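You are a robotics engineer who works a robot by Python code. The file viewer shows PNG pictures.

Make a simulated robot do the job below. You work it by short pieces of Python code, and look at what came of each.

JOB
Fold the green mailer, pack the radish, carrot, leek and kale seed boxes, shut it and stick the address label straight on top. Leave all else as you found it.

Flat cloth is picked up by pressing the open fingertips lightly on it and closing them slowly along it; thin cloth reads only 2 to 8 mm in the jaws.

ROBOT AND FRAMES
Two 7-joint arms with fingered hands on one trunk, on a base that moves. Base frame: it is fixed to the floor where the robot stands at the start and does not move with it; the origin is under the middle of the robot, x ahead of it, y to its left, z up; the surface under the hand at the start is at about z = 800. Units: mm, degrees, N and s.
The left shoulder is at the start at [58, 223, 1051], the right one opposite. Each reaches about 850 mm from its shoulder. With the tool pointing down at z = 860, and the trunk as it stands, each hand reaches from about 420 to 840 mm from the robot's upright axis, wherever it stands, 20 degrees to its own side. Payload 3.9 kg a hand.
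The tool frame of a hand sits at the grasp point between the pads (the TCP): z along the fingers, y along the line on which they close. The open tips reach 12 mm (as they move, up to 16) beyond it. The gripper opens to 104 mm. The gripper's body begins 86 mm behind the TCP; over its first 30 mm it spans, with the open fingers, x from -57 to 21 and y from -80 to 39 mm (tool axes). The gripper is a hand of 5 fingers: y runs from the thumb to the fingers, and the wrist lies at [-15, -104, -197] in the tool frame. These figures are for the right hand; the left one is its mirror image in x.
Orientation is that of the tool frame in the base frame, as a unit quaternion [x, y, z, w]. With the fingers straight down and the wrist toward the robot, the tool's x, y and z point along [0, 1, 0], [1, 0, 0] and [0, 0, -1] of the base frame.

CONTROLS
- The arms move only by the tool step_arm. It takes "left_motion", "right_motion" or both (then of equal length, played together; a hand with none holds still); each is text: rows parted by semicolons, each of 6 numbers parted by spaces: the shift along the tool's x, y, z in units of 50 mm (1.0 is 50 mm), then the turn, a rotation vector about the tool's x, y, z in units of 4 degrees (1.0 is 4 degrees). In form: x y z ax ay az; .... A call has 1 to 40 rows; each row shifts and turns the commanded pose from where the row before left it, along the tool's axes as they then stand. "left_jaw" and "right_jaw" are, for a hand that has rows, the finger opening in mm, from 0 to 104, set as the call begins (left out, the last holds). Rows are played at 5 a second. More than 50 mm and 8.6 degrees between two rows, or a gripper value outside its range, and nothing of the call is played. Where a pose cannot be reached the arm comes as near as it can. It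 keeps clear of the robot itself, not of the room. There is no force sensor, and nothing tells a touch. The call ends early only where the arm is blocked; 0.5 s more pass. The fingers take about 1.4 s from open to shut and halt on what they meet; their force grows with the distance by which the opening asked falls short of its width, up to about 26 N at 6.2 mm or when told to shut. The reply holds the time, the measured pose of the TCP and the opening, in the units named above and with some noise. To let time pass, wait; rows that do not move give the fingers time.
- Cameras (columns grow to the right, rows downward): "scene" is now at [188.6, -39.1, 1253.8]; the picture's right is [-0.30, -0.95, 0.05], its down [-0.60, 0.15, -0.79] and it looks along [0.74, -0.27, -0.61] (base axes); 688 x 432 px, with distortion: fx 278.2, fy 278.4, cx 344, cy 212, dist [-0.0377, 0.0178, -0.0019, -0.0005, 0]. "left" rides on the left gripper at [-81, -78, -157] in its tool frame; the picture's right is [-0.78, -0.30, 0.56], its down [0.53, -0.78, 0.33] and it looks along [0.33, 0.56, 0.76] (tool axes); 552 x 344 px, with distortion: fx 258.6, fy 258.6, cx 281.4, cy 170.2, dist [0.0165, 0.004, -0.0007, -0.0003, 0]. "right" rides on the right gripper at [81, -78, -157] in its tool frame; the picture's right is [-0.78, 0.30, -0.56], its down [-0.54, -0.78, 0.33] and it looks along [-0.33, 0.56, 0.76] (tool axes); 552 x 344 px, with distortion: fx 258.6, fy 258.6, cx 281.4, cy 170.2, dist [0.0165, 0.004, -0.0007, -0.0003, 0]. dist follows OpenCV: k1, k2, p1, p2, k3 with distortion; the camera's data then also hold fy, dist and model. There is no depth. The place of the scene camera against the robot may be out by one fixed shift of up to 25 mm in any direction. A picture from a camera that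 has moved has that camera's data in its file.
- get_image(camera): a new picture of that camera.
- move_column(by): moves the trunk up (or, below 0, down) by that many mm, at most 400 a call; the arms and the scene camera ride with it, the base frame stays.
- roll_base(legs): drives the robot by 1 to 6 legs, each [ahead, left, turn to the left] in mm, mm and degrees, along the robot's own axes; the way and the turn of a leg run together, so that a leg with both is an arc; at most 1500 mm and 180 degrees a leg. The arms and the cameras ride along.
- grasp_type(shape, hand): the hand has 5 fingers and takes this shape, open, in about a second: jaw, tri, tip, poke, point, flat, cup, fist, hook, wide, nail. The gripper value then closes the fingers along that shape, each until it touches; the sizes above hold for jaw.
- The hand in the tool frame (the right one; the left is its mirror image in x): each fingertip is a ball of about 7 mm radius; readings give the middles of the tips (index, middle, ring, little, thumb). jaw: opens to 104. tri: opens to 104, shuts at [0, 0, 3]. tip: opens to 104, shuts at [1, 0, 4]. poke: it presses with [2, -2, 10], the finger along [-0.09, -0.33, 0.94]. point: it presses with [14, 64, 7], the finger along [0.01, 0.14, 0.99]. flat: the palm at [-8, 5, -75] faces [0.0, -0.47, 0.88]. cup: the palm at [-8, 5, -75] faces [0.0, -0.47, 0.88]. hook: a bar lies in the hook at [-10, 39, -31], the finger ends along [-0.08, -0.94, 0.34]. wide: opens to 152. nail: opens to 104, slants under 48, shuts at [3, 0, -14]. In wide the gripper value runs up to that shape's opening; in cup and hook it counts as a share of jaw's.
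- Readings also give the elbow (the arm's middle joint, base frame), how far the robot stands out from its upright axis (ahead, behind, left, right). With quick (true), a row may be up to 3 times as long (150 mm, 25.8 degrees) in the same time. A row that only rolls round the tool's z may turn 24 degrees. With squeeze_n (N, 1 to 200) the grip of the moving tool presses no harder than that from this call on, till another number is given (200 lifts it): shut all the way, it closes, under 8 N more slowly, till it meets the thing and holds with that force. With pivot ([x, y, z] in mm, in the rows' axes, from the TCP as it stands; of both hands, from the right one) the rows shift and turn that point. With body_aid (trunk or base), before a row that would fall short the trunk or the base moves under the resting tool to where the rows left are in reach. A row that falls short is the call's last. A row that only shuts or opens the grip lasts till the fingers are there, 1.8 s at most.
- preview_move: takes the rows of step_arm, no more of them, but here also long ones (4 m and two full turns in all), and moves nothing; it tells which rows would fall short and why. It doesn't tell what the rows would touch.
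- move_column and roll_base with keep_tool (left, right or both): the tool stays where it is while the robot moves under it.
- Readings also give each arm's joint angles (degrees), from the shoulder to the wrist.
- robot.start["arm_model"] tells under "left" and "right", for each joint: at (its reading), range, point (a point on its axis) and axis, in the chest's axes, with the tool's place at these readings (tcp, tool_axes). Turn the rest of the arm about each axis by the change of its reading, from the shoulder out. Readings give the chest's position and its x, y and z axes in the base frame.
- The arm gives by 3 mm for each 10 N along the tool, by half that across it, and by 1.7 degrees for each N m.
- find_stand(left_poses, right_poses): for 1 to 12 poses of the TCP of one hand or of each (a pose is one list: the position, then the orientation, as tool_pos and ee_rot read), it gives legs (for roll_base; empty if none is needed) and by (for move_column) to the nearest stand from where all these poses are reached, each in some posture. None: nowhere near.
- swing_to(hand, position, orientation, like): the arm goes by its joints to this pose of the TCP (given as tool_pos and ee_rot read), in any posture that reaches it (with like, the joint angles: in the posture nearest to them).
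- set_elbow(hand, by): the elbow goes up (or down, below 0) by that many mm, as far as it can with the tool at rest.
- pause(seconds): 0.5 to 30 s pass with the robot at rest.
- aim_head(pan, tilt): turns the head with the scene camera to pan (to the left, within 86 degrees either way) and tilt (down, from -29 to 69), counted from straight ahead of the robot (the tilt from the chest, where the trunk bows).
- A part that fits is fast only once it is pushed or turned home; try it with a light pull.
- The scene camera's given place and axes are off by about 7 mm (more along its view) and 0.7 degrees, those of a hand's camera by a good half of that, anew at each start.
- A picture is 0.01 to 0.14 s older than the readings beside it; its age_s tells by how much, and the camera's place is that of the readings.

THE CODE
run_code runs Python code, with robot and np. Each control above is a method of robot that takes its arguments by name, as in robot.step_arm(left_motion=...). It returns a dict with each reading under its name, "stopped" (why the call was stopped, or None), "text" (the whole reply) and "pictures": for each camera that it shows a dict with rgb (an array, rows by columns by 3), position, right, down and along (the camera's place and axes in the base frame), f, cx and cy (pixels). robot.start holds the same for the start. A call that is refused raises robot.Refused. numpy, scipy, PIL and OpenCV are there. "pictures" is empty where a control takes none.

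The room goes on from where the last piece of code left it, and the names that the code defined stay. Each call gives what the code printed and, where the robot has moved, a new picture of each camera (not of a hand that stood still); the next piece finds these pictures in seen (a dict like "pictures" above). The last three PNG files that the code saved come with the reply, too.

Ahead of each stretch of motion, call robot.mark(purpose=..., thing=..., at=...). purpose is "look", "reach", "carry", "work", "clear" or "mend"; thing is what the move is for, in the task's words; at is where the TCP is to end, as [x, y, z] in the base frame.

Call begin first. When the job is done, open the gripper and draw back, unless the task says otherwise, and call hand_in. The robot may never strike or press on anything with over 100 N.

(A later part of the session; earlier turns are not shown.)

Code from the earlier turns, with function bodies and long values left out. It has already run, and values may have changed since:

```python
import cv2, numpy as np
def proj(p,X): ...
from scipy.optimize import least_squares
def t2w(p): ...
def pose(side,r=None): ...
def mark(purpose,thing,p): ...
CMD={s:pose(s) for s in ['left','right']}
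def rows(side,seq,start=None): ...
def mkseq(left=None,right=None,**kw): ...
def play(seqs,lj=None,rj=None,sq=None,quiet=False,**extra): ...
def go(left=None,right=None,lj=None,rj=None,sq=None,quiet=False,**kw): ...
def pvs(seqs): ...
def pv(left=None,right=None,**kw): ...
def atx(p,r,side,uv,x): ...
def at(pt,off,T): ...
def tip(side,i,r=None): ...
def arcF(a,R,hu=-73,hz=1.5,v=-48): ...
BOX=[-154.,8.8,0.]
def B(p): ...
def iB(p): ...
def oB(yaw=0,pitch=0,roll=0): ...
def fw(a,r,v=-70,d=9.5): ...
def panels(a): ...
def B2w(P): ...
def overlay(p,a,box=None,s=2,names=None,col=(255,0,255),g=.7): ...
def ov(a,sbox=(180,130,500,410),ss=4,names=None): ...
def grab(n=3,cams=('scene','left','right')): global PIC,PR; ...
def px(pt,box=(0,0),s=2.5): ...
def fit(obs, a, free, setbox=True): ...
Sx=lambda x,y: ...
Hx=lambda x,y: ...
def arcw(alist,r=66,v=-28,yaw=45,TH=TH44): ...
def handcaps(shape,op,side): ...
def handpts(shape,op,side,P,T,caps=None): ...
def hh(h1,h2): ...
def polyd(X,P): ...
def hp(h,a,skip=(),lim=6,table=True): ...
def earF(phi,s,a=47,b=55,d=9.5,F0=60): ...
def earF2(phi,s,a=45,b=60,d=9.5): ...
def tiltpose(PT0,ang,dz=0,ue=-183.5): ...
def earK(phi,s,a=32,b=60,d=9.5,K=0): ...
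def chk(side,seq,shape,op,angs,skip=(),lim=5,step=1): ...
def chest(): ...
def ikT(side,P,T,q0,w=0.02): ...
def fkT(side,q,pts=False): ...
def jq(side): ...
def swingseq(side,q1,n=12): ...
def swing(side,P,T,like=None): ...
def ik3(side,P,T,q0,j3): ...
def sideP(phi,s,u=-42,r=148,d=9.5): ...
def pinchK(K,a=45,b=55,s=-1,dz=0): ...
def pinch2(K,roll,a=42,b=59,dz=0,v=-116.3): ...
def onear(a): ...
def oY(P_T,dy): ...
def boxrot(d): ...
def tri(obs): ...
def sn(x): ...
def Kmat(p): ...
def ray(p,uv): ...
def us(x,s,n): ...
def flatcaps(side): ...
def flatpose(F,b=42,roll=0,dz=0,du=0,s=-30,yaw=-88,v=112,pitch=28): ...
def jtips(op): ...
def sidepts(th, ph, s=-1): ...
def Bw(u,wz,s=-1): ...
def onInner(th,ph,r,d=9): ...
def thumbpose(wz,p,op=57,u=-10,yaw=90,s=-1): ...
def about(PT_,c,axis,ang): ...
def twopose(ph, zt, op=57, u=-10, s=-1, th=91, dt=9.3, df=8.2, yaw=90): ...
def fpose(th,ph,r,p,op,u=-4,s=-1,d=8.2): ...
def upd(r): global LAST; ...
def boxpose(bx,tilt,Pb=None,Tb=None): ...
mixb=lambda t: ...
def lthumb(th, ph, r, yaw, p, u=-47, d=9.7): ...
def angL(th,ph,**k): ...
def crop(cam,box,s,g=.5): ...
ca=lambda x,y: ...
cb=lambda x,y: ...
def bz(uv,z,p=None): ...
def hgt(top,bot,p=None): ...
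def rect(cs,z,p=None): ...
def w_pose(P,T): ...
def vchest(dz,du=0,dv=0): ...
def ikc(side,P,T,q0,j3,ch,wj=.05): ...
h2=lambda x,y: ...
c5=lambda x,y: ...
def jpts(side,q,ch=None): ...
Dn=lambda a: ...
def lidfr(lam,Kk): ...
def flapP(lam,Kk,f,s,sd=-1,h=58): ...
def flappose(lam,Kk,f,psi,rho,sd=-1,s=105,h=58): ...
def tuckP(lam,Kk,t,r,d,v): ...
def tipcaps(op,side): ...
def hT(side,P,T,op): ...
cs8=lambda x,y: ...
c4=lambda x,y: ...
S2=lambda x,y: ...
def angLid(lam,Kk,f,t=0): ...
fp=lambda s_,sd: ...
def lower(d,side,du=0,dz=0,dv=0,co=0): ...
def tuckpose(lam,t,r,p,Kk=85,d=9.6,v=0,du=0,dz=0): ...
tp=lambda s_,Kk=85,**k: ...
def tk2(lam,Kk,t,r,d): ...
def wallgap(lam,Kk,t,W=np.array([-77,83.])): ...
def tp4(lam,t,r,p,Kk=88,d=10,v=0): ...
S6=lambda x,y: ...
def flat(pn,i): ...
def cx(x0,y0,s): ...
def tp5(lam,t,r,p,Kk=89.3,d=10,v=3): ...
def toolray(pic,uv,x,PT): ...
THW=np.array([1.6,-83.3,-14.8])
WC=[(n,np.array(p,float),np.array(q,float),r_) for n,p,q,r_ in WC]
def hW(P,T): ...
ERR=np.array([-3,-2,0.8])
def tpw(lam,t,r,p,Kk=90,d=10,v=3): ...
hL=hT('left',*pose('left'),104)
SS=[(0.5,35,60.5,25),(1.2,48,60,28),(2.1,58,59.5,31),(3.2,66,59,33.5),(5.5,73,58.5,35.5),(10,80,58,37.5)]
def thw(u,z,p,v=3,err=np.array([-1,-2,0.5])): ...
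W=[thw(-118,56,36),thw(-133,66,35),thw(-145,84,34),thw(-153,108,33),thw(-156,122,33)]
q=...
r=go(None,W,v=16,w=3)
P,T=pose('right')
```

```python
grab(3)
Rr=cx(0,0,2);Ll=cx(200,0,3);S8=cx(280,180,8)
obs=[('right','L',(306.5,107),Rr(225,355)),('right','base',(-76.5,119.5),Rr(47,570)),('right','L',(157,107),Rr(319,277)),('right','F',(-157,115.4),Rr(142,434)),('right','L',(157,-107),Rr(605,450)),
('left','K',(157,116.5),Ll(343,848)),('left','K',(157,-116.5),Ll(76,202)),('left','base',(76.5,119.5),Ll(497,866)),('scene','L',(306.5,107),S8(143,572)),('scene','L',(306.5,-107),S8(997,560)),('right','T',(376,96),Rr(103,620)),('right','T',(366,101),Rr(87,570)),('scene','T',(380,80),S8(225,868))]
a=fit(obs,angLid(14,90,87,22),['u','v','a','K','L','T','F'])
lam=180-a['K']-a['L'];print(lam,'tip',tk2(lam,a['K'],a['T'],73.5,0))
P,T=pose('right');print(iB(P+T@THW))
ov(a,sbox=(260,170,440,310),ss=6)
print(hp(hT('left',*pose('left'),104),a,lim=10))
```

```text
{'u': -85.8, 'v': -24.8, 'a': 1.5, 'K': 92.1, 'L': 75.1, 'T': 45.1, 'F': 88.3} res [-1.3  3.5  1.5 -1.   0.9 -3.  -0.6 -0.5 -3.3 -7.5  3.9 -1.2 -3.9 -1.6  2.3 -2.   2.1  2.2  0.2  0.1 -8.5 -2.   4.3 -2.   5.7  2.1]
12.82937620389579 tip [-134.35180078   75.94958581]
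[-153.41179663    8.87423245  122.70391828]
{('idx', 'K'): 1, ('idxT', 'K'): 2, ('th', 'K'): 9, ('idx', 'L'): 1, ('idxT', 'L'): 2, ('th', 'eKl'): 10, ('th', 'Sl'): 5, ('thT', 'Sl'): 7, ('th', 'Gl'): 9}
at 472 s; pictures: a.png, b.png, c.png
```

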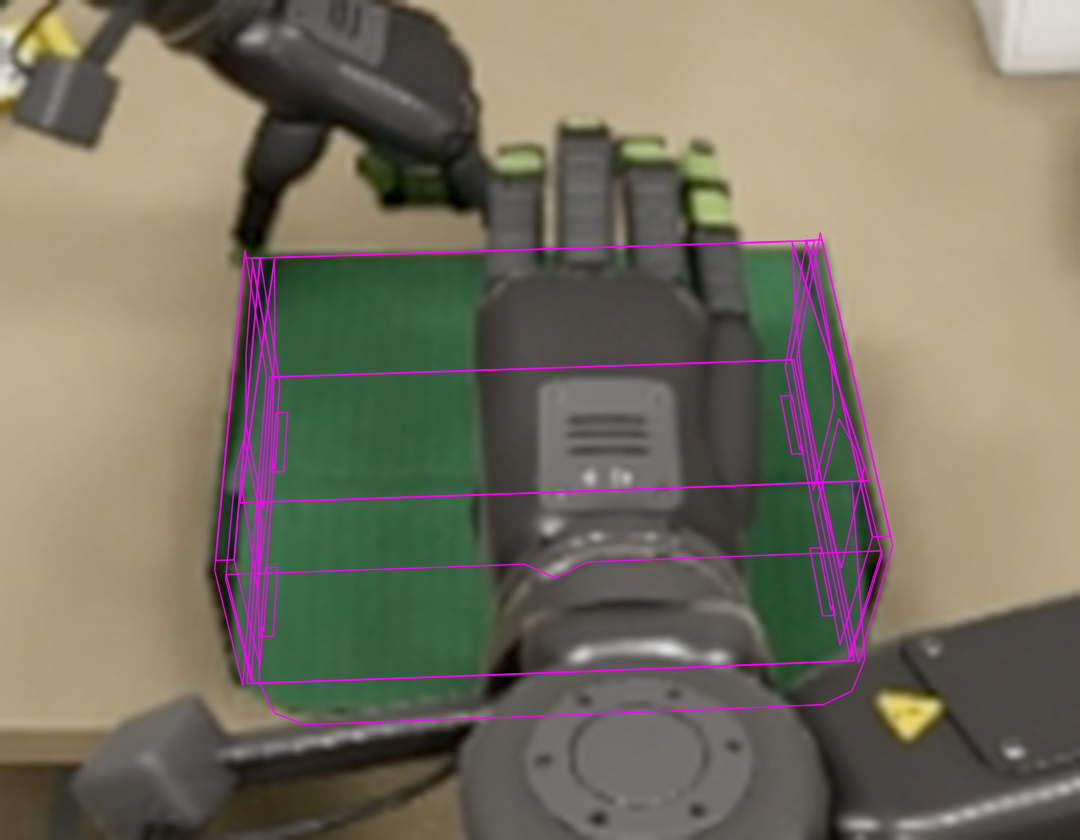

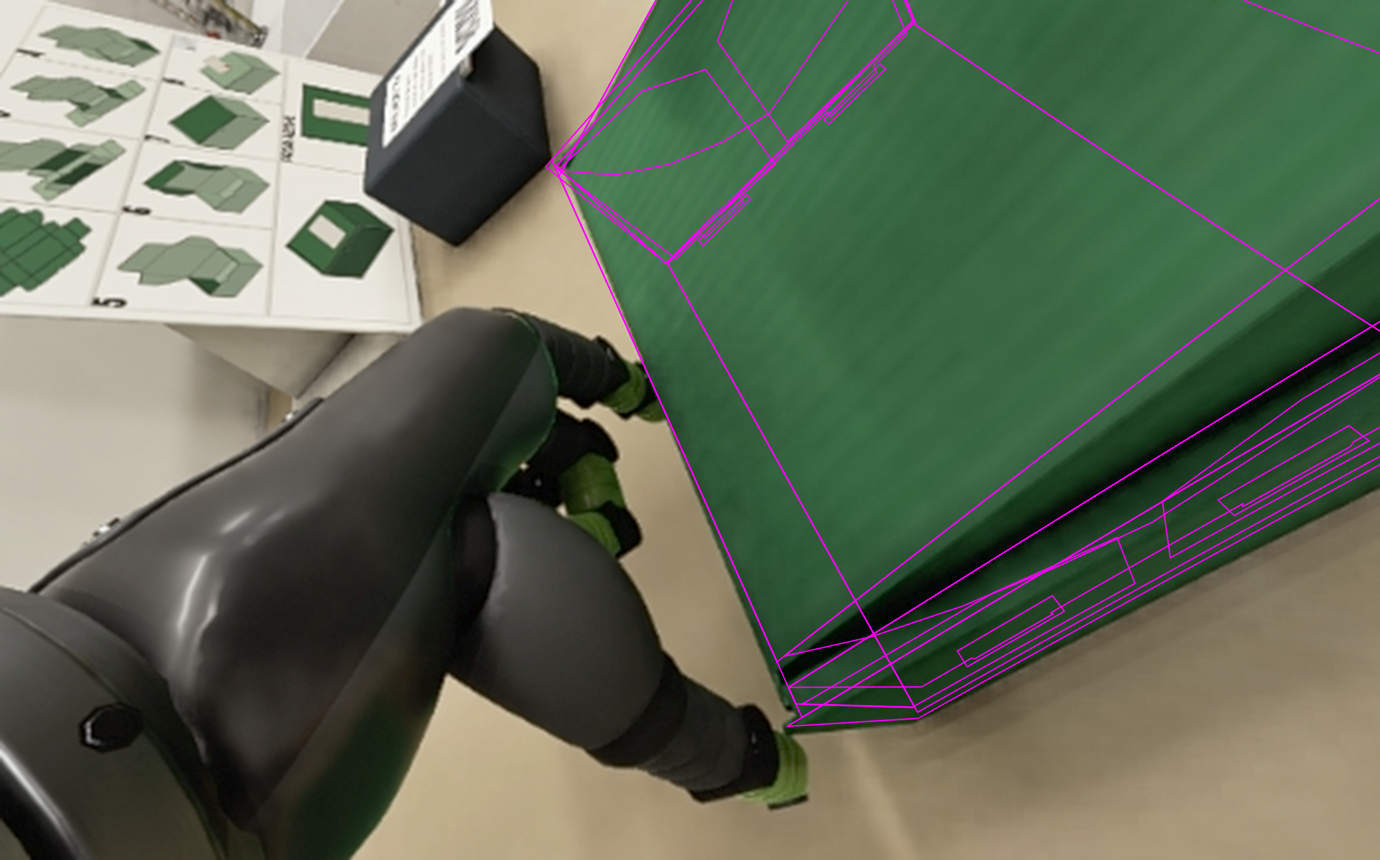

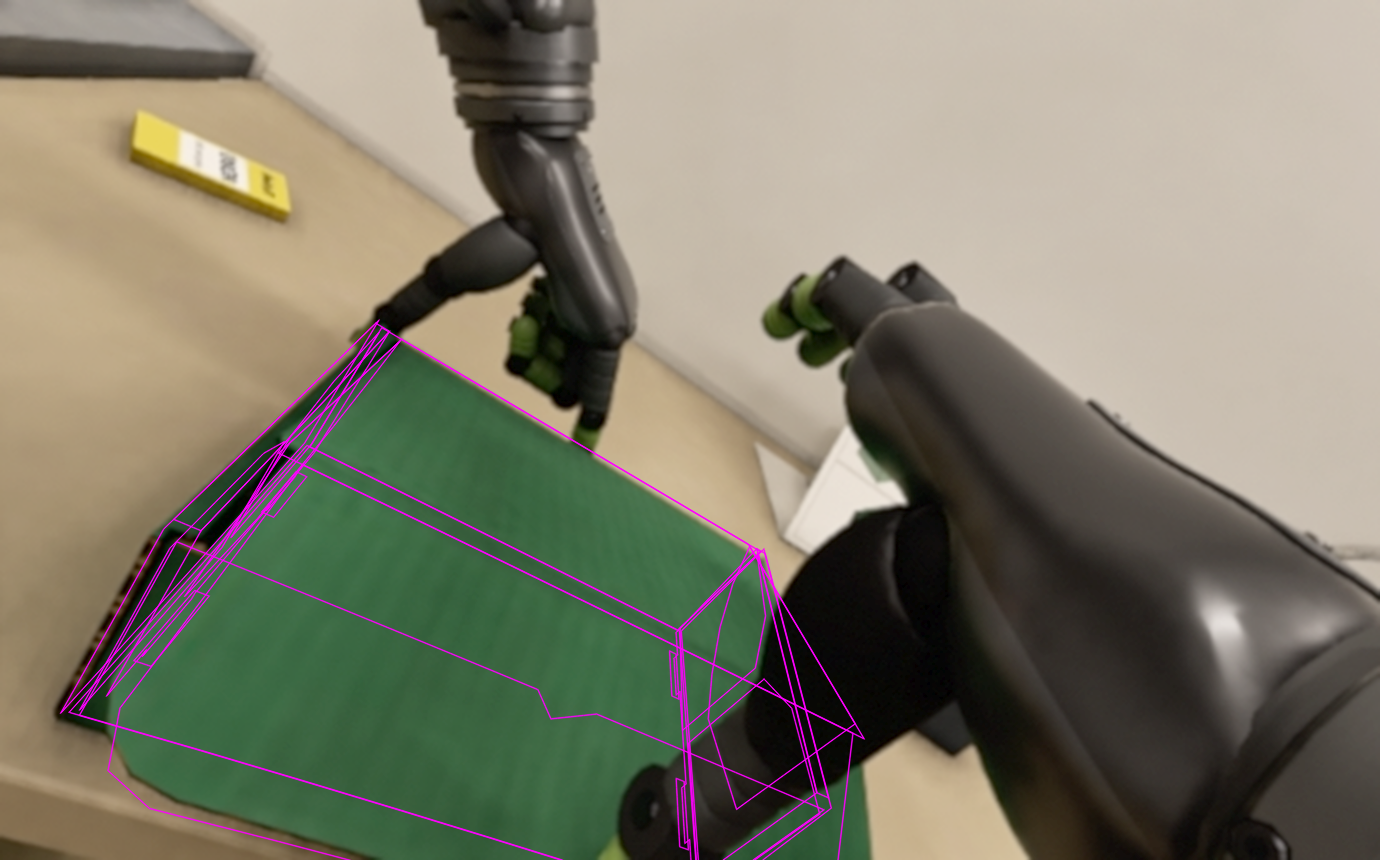

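```python
grab(3)
crop('right',(10,110,210,344),5,0.55).save('a.png')
crop('right',(200,180,400,344),5,0.55).save('b.png')
crop('scene',(285,200,420,300),10,0.55).save('c.png')
```

```text
at 478 s; pictures: a.png, b.png, c.png
```

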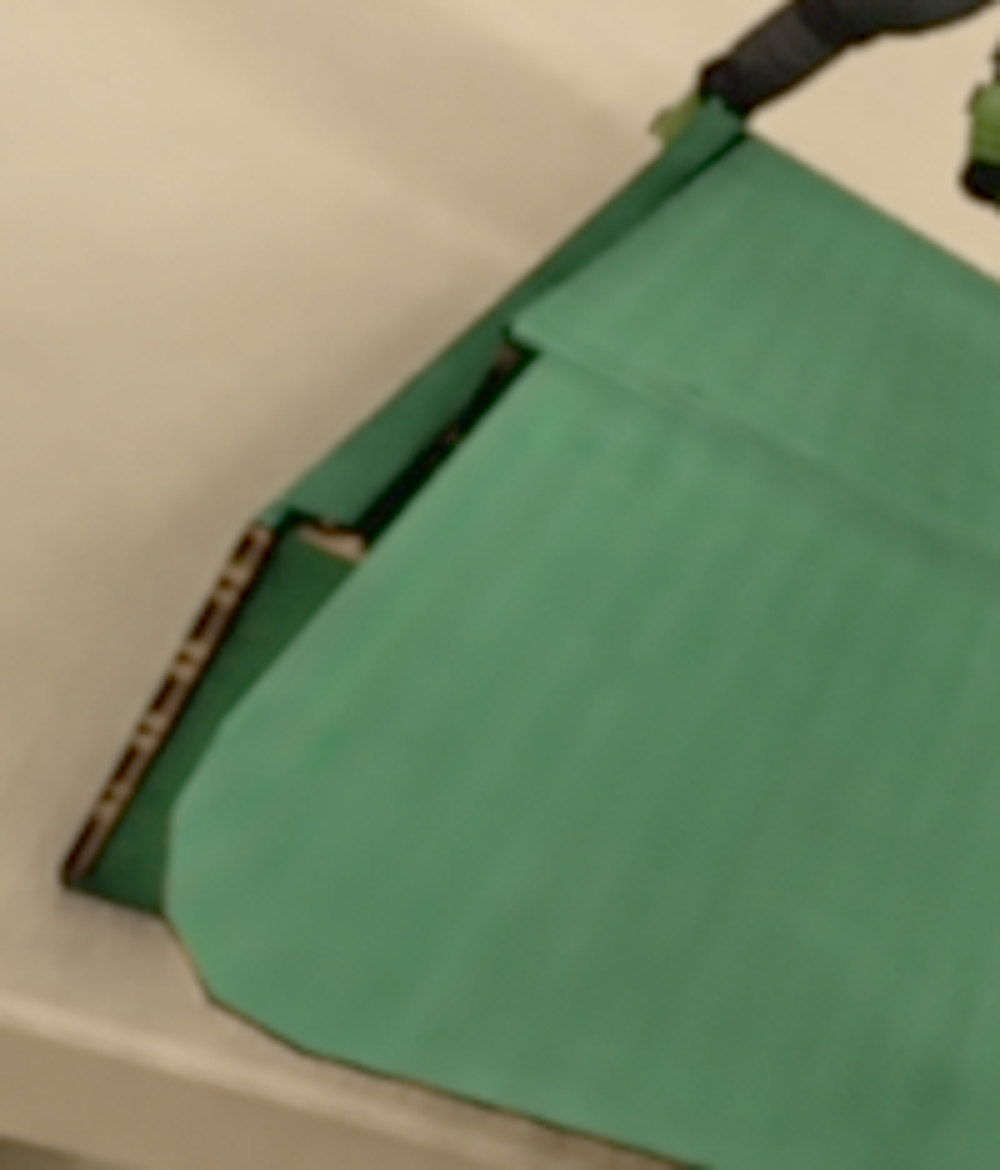

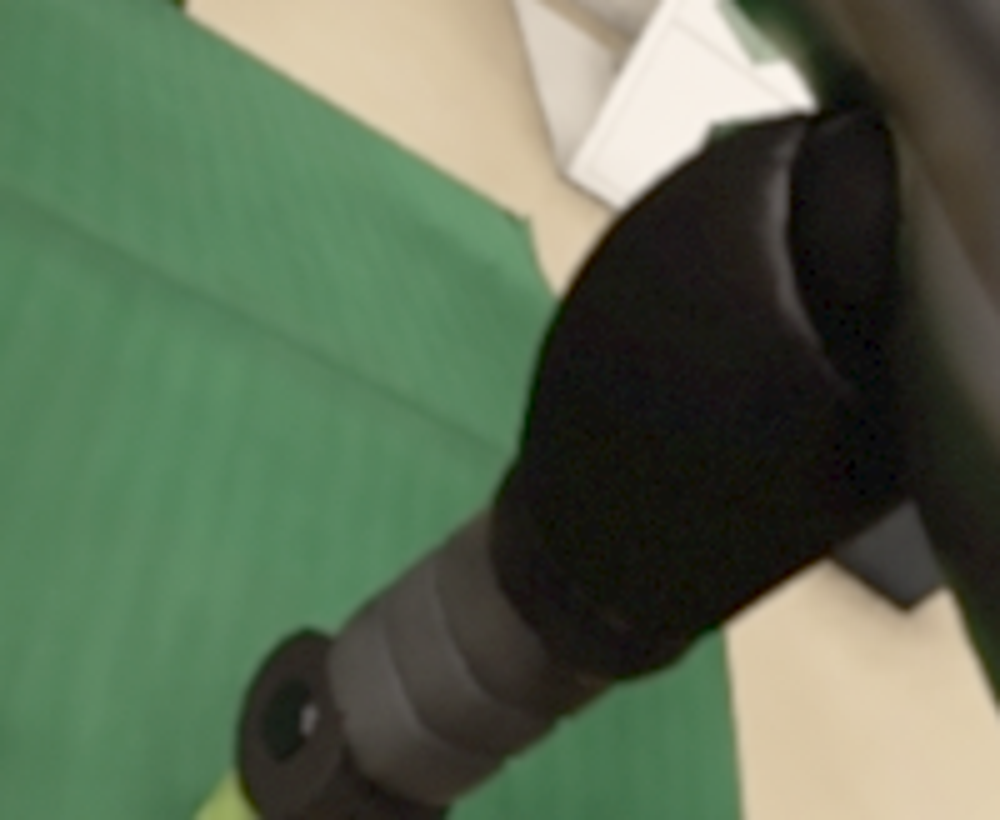

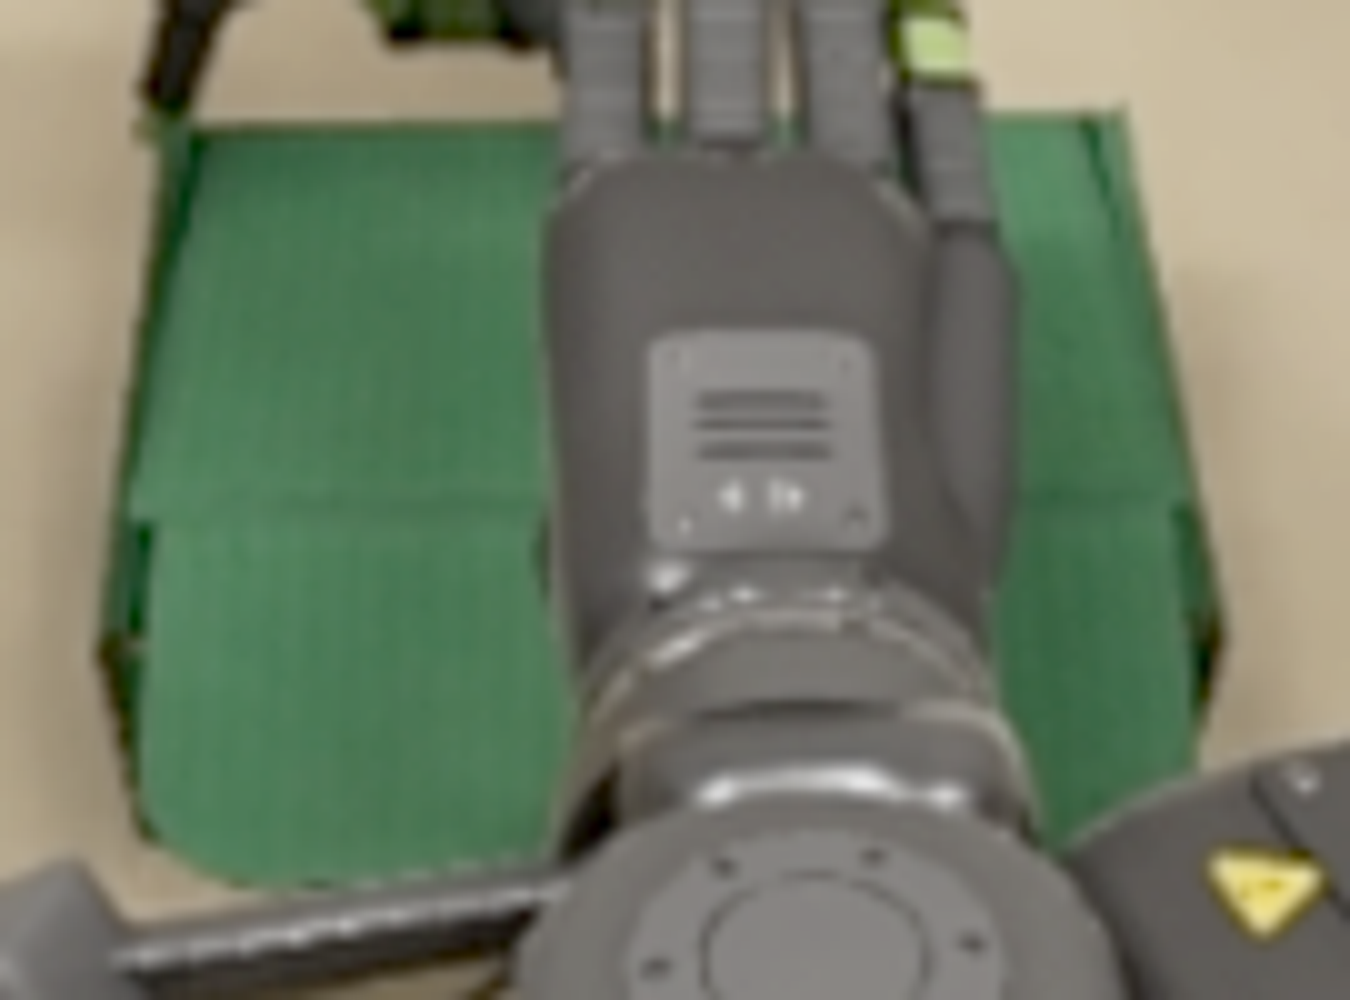

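```python
def ldP(lam,Kk,s,d,v):
    H,e,m=lidfr(lam,Kk);p=H+s*e-d*m;return B([p[0],v,p[1]])
def pj(cam,P): return proj(PIC[cam],t2w(np.array(P))[None])[0]
def fit2(pts,lines,x0,free,prior={},setbox=True):
    b0=list(BOX);x0=dict(dict(u=BOX[0],v=BOX[1],a=BOX[2],sx=0,sy=0,lx=0,ly=0,Lt=73.5,R=25,hw=101),**x0)
    def f(x):
        p=dict(x0,**dict(zip(free,x)));BOX[:]=[p['u'],p['v'],p['a']];res=[]
        sh={'scene':np.array([p['sx'],p['sy']]),'left':np.array([p['lx'],p['ly']]),'right':np.zeros(2)}
        for cam,fn,uv in pts: res+=list(pj(cam,fn(p))+sh[cam]-uv)
        for cam,fn,uv in lines:
            Q=np.array([pj(cam,fn(p,s))+sh[cam] for s in np.linspace(0,1,9)]);i=np.clip(np.argmin(np.linalg.norm((Q[1:]+Q[:-1])/2-uv,axis=1)),0,7)
            d=Q[i+1]-Q[i];d/=np.linalg.norm(d);w_=uv-Q[i];res.append(d[0]*w_[1]-d[1]*w_[0])
        for k,(m,s) in prior.items(): res.append((p[k]-m)/s)
        f.p=p;return np.array(res)
    r=least_squares(f,[x0[k] for k in free],loss='soft_l1',f_scale=1.2);f(r.x)
    print({k:round(float(v),1) for k,v in zip(free,r.x)},'res',r.fun.round(1))
    if not setbox: BOX[:]=b0
    return f.p
TKP=lambda p,r,v,d=1.5: tuckP(p['lam'],p['K'],p['t'],r,d,v)
LDP=lambda p,s,v,d=1.5: ldP(p['lam'],p['K'],s,d,v)
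def cor(k): return lambda p:TKP(p,p['Lt']-p['R']+p['R']*np.sin(k*np.pi/8),p['hw']-p['R']+p['R']*np.cos(k*np.pi/8))
Ra=cx(10,110,5);Rb=cx(200,180,5);Sc=cx(285,200,10)
pts=[('right',lambda p:LDP(p,149.5,107),Ra(512,326)),('right',lambda p:LDP(p,0,107),Ra(748,133)),('right',lambda p:B([-76.5,119.5,1]),Ra(70,880)),('right',lambda p:B([-76.5,119.5,81]),Ra(262,528)),('right',lambda p:B([76.5,-120,82]),Rb(528,220)),
('scene',lambda p:LDP(p,149.5,107),Sc(130,514)),('scene',lambda p:LDP(p,149.5,-107),Sc(1190,499)),('scene',lambda p:LDP(p,0,107),Sc(205,130)),('scene',lambda p:LDP(p,0,-107),Sc(1082,118)),('scene',lambda p:B([-76.5,120.5,81]),Sc(97,650)),('scene',lambda p:B([-76.5,-120.5,81]),Sc(1224,630))]
pts+=[('right',cor(k),Ra(*uv)) for k,uv in enumerate([(225,722),(175,815),(165,915),(208,993),(300,1046)])]
sideL=lambda p,s:TKP(p,50*s,p['hw']);sideR=lambda p,s:TKP(p,50*s,-p['hw']);tipE=lambda p,s:TKP(p,p['Lt'],76-152*s);creE=lambda p,s:LDP(p,149.5,100-200*s);bakE=lambda p,s:LDP(p,0,100-200*s)
lines=[('right',sideL,Ra(537,355)),('right',sideL,Ra(365,560)),('right',tipE,Ra(700,1164)),('right',sideR,Rb(724,630)),('right',sideR,Rb(742,815)),('right',creE,Rb(0,190)),('right',creE,Rb(500,450)),('right',bakE,Rb(185,15)),
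('scene',sideL,Sc(152,530)),('scene',sideL,Sc(143,750)),('scene',sideR,Sc(1175,515)),('scene',sideR,Sc(1194,730)),('scene',tipE,Sc(270,886)),('scene',tipE,Sc(430,880))]
p=fit2(pts,lines,dict(lam=14,K=91,t=35),['u','v','a','K','lam','t','Lt','R','hw','sx','sy'],prior=dict(sx=(0,3),sy=(0,3),K=(90.5,1)))
print('tip',tk2(p['lam'],p['K'],p['t'],p['Lt'],0),'thumb',iB(pose('right')[0]+pose('right')[1]@THW))
```

```text
{'u': -89.6, 'v': -25.3, 'a': 0.4, 'K': 91.8, 'lam': 14.2, 't': 35.6, 'Lt': 72.4, 'R': 21.8, 'hw': 103.0, 'sx': -0.9, 'sy': -0.5} res [ 0.6 -0.3  2.8 -0.7 -2.5 -0.2 -0.5 -2.6  1.6 -0.5  0.3  0.5  0.2 -0.   0.1 -0.7 -1.1 -1.  -0.8  0.2  0.8 -0.1 -0.   0.4 -0.4  0.2  0.4 -0.3  0.8  0.6 -0.1
 -0.1 -0.3 -0.2  0.4  2.7 -0.  -0.9 -0.3  1.8  0.   0.1 -0.   0.2 -0.3 -0.6 -0.3 -0.2  1.3]
tip [-138.33744511   92.26126999] thumb [-149.77210325    6.36180596  122.70391828]
at 478 s; pictures: none, as the robot has not moved
```

```python
THW=np.array([0,-83,-15.3]);LT=72.4
def edgeC(lam,t,p,Kk=90,s=8,gap=0):
    E=tk2(lam,Kk,t,LT,0);dl=np.radians(p-41);n=np.array([np.cos(dl),np.sin(dl)]);ax=np.array([np.sin(dl),-np.cos(dl)])
    return E-(9.2+gap)*n+s*ax
C0=edgeC(14.2,35.6,46,91.8);print(C0)
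W=[thw(-156,108,38,v=3),thw(-154,89,44,v=3),thw(C0[0]-2,C0[1],46,v=3)]
for lam,t,p_,Kk in [(18,50,47,89.5),(23,64,48,89)]:
    c=edgeC(lam,t,p_,Kk);W.append(thw(*c,p_,v=3));print(c)
q=[67,22,-95,127,-7,-106,93]
for w_ in W: q,e=ikc('right',*w_,q,-95,chest());print(q,e)
mark('work','tuck flap of the mailer lid',W[-1][0])
r=go(None,W,v=11,w=3.5)
print(r['right_fingertips'][-1],r['left_fingertips'][0],pose('left')[0]-CMD['left'][0])
P,T=pose('right');print(iB(P+T@THW))
grab(1)
ov(angLid(23,89,87,64),sbox=(260,170,440,310),ss=6)
```

```text
[-146.83683226   83.44526269]
[-134.69251897   80.91098371]
[-122.50800033   83.8418023 ]
[60, 23, -95, 127, -19, -104, 90] 0.0
[53, 23, -95, 125, -32, -101, 88] 0.0
[52, 23, -95, 123, -35, -100, 88] 0.0
[53, 23, -95, 121, -35, -98, 89] 0.0
[54, 24, -95, 120, -35, -97, 90] 0.0
right [-146.6  -23.3  134. ] [ 1.1 47.8 -0.4] err [-2.4 -2.6 -0.8] [-0.3  0.2  0.4] w 152.1 q [65, 22, -107, 120, -28, -103, 100]
[-0.2, -84.3, -15.3] [2.0, 59.5, 2.3] [1.27636602 0.71634486 1.        ]
[-124.10474571    1.68731665   82.81417251]
at 482 s; pictures: scene, right, a.png, b.png, c.png
```

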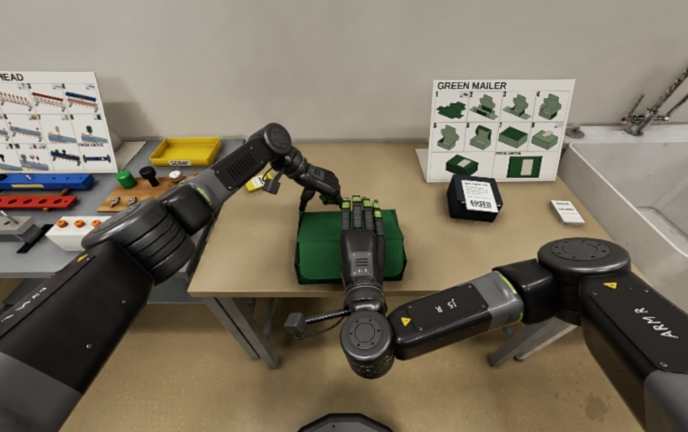

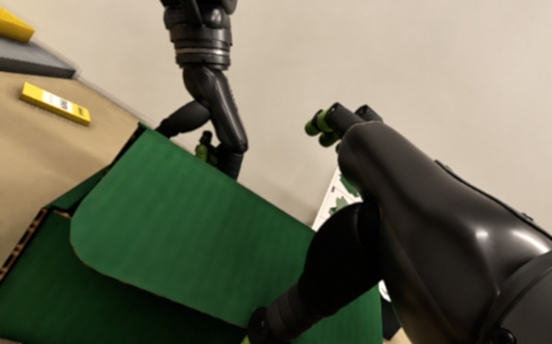

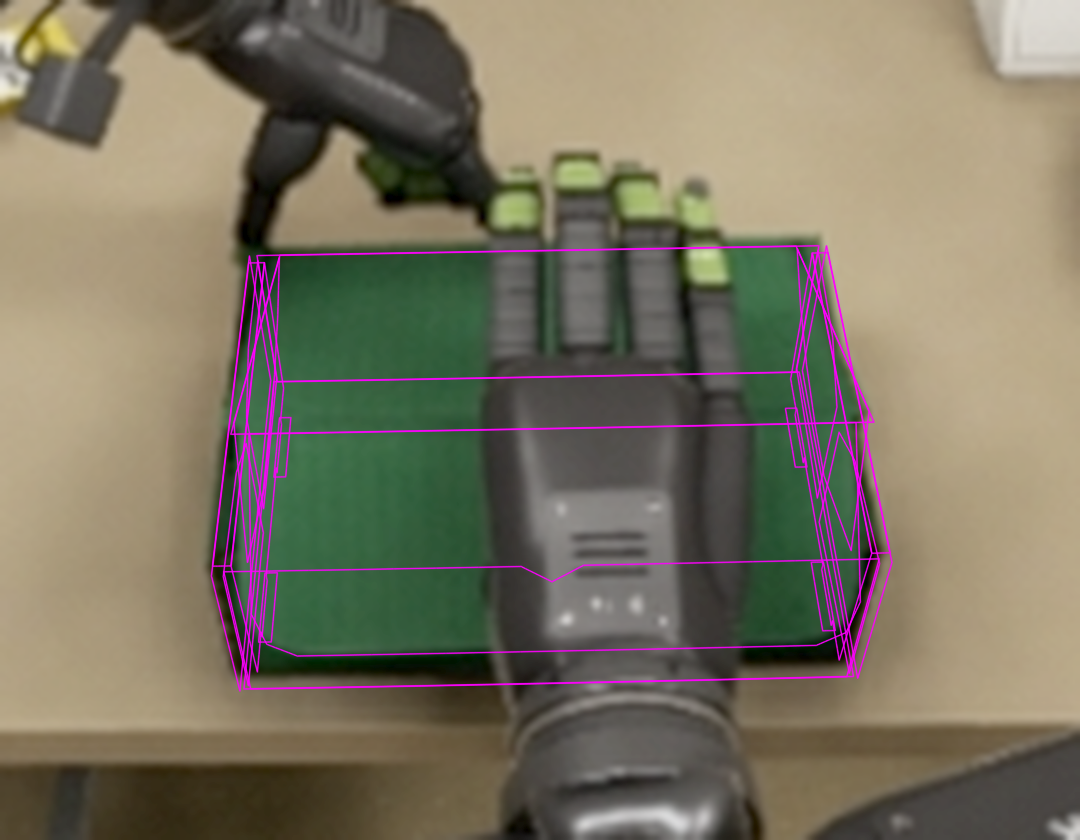

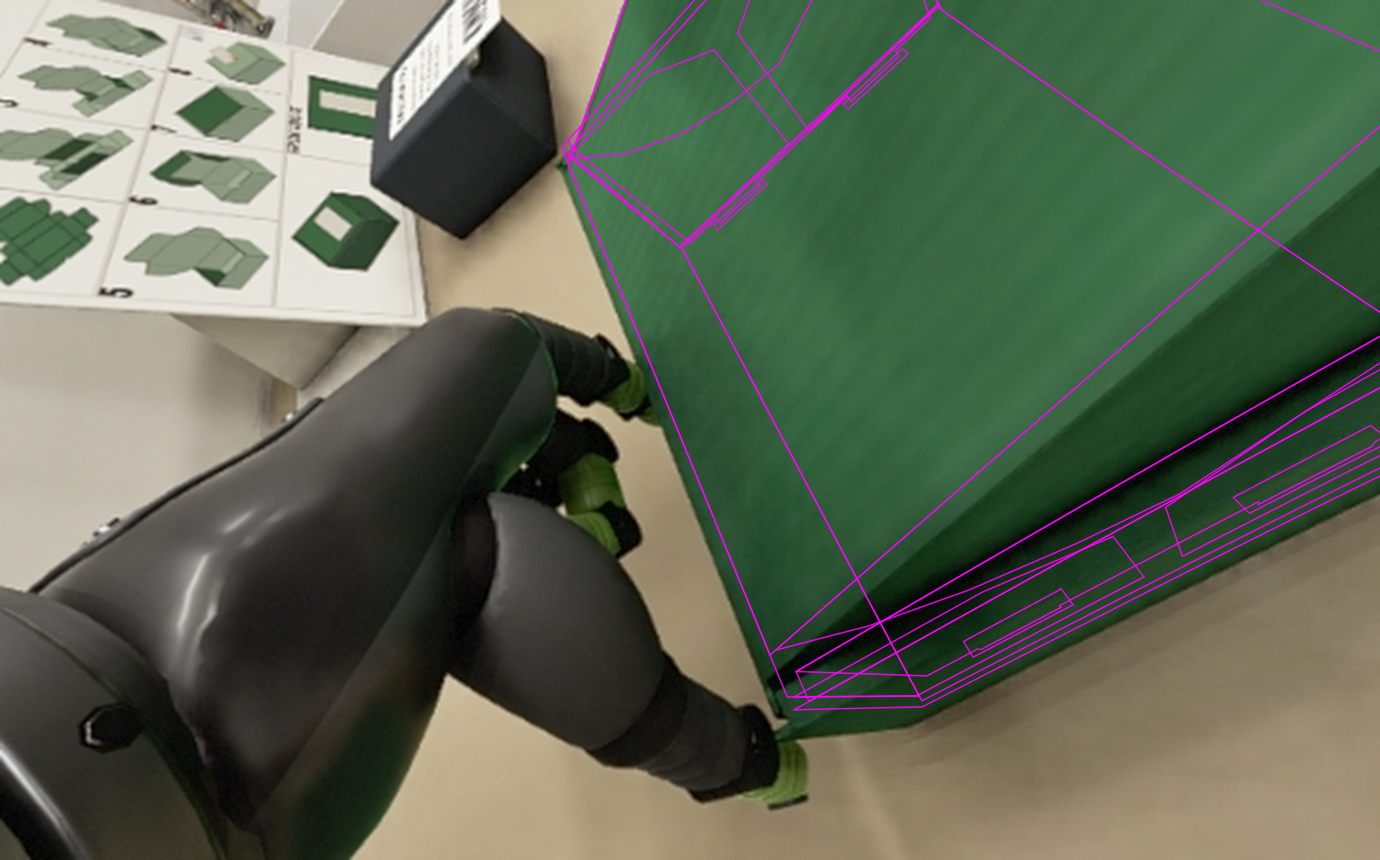

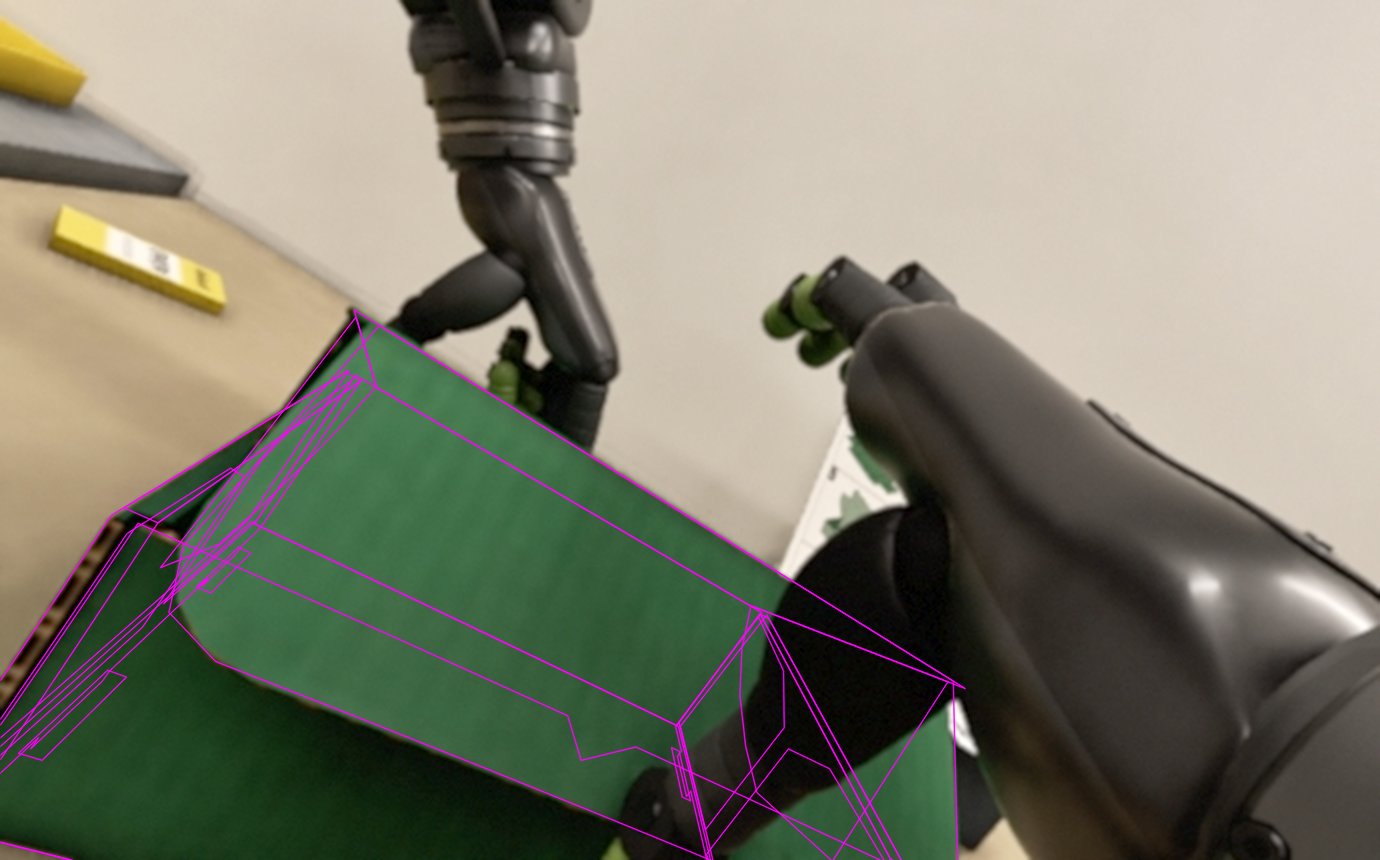

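```python
W=[];EE=np.array([-2.2,-2.5,-0.5])
for lam,t,p_,Kk in [(28,76,49,87),(33,90,50,87),(37,102,50,87)]:
    c=edgeC(lam,t,p_,Kk);W.append(thw(*c,p_,v=3,err=EE));print(c,tk2(lam,Kk,t,LT,0))
    print(hp(hW(W[-1][0]+EE,W[-1][1]),angLid(lam,Kk,87,t),skip=[('thT','T')],lim=10),hh(hW(*W[-1]),hL))
mark('work','tuck flap of the mailer lid',W[-1][0])
r=go(None,W,v=10,w=3.5)
print(r['right_fingertips'][-1],r['left_fingertips'][0],pose('left')[0]-CMD['left'][0])
P,T=pose('right');print(iB(P+T@THW))
grab(1)
ov(angLid(37,87,87,102),sbox=(260,170,440,310),ss=6)
```

```text
[-107.72975798   89.06945374] [-99.73267656  98.27199082]
{('th', 'T'): 6} (87, 'idxT', 'palm')
[-91.93532858  93.25276036] [-84.10007157 102.59346416]
{('th', 'T'): 6} (81, 'idxT', 'palm')
[-77.11578344  96.90363592] [-69.28052642 106.24433973]
{('thT', 'F'): 6, ('th', 'T'): 5} (75, 'idxT', 'palm')
right [-101.8  -21.2  150.7] [ 1.1 49.9 -0.5] err [-2.3 -1.4 -0.5] [-0.3  0.1  0.3] w 151.8 q [68, 22, -104, 115, -25, -96, 100]
[0.2, -84.1, -15.3] [-0.3, 50.4, 3.6] [1.95724437 2.51256441 2.7       ]
[-77.3377053    3.48478746  97.08701802]
at 486 s; pictures: scene, right, a.png, b.png, c.png
```

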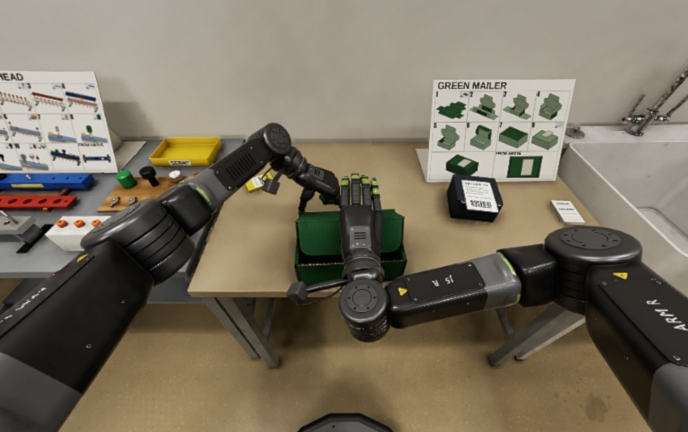

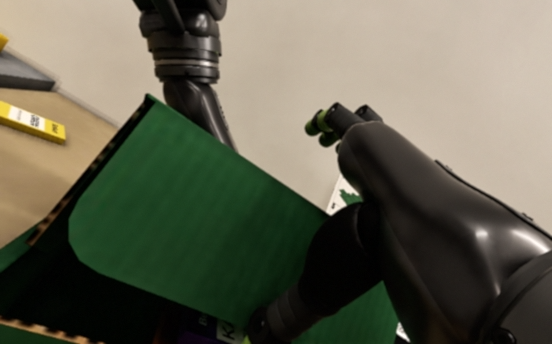

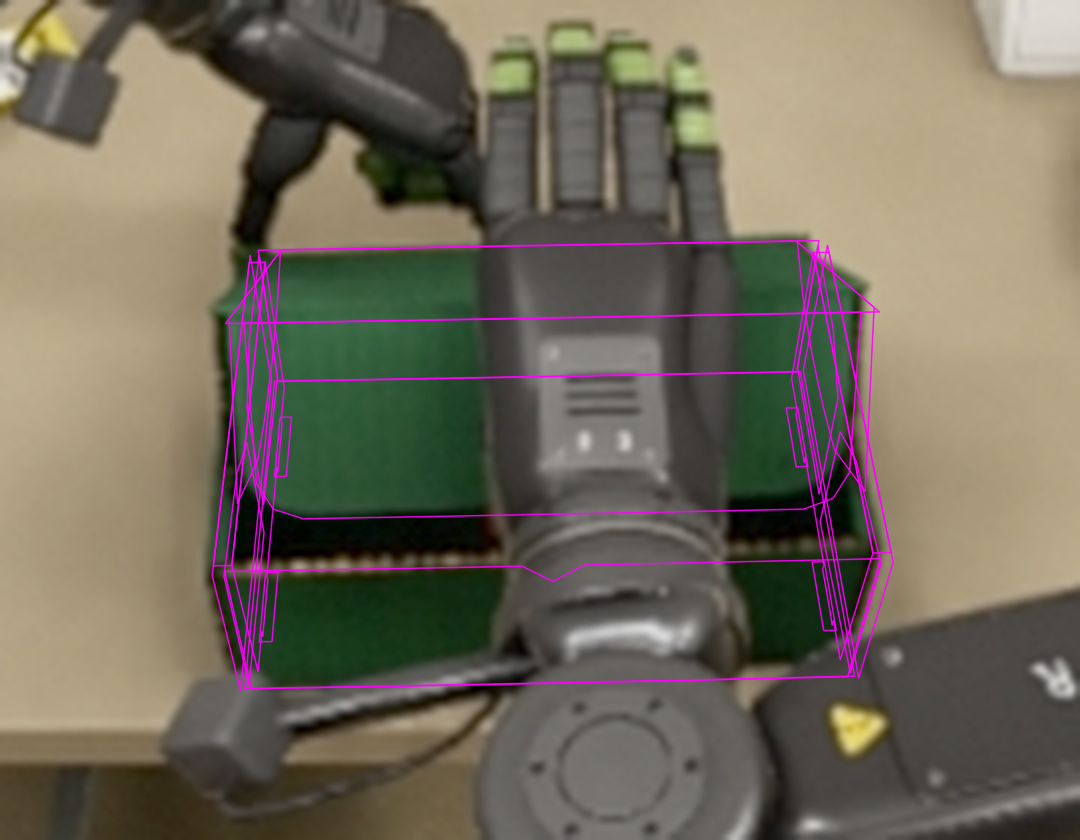

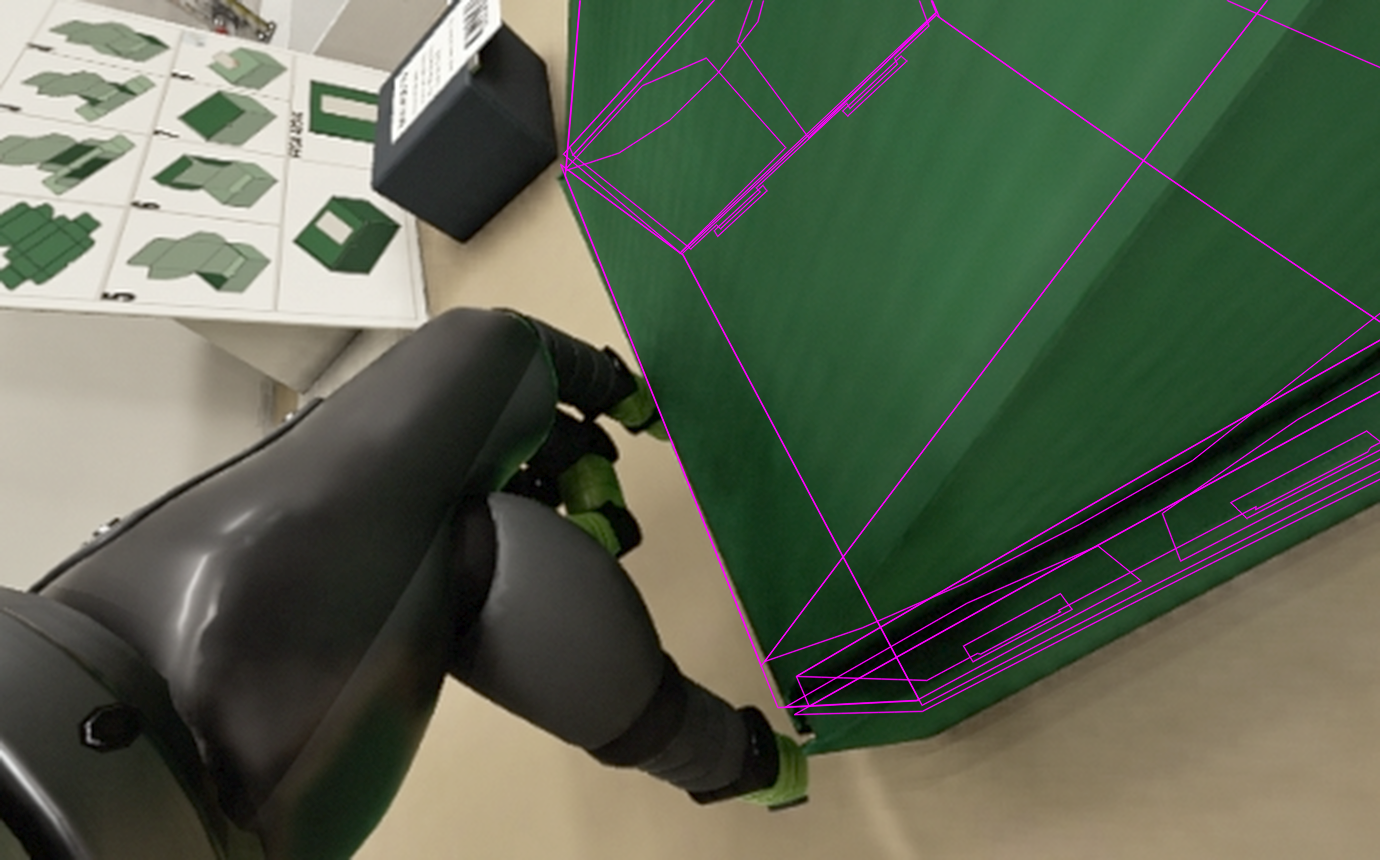

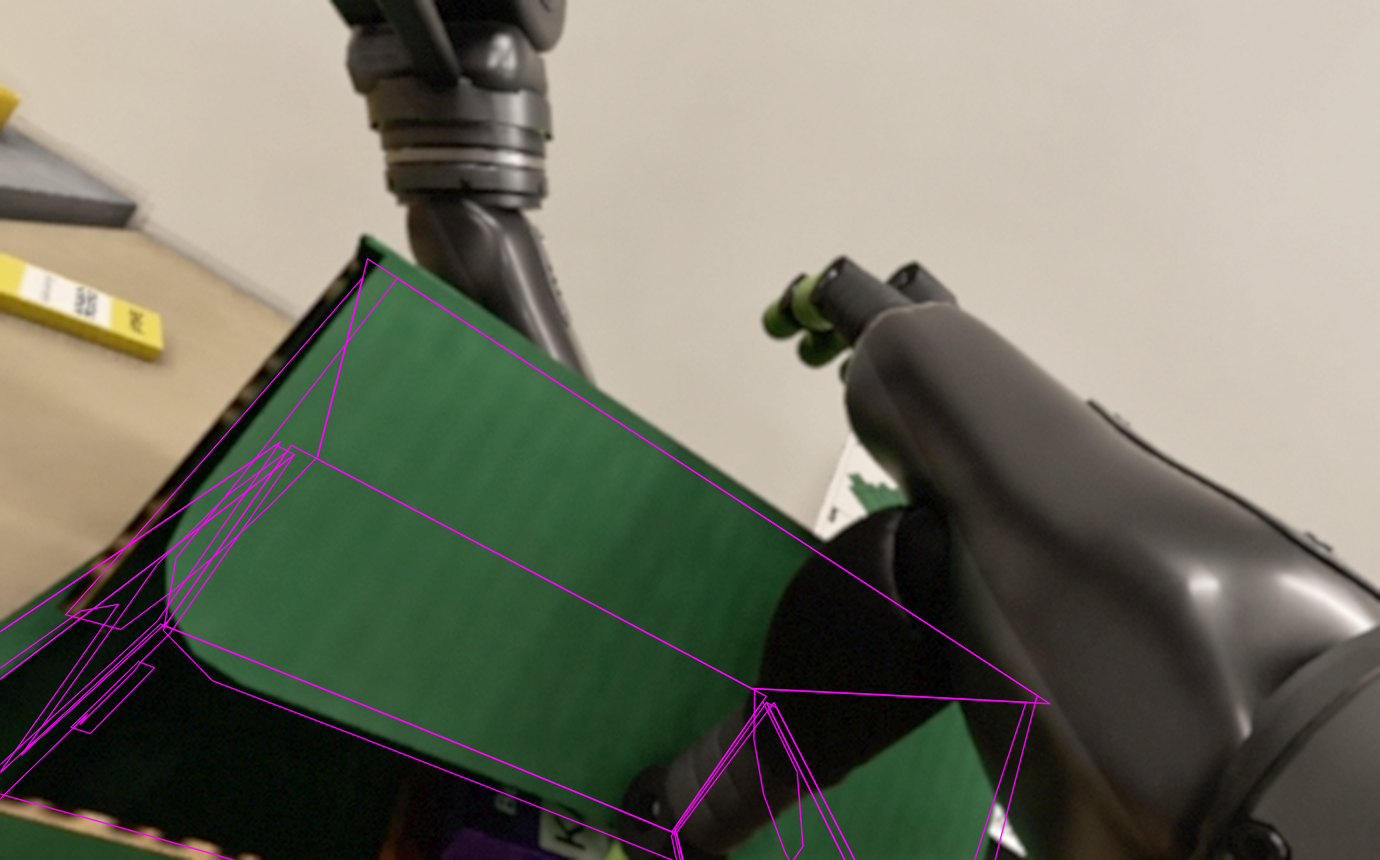

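```python
grab(2)
crop('right',(0,80,280,344),4,0.5).save('a.png')
crop('left',(200,0,552,340),3,0.55).save('b.png')
crop('scene',(285,195,420,295),10,0.5).save('c.png')
```

```text
at 490 s; pictures: a.png, b.png, c.png
```

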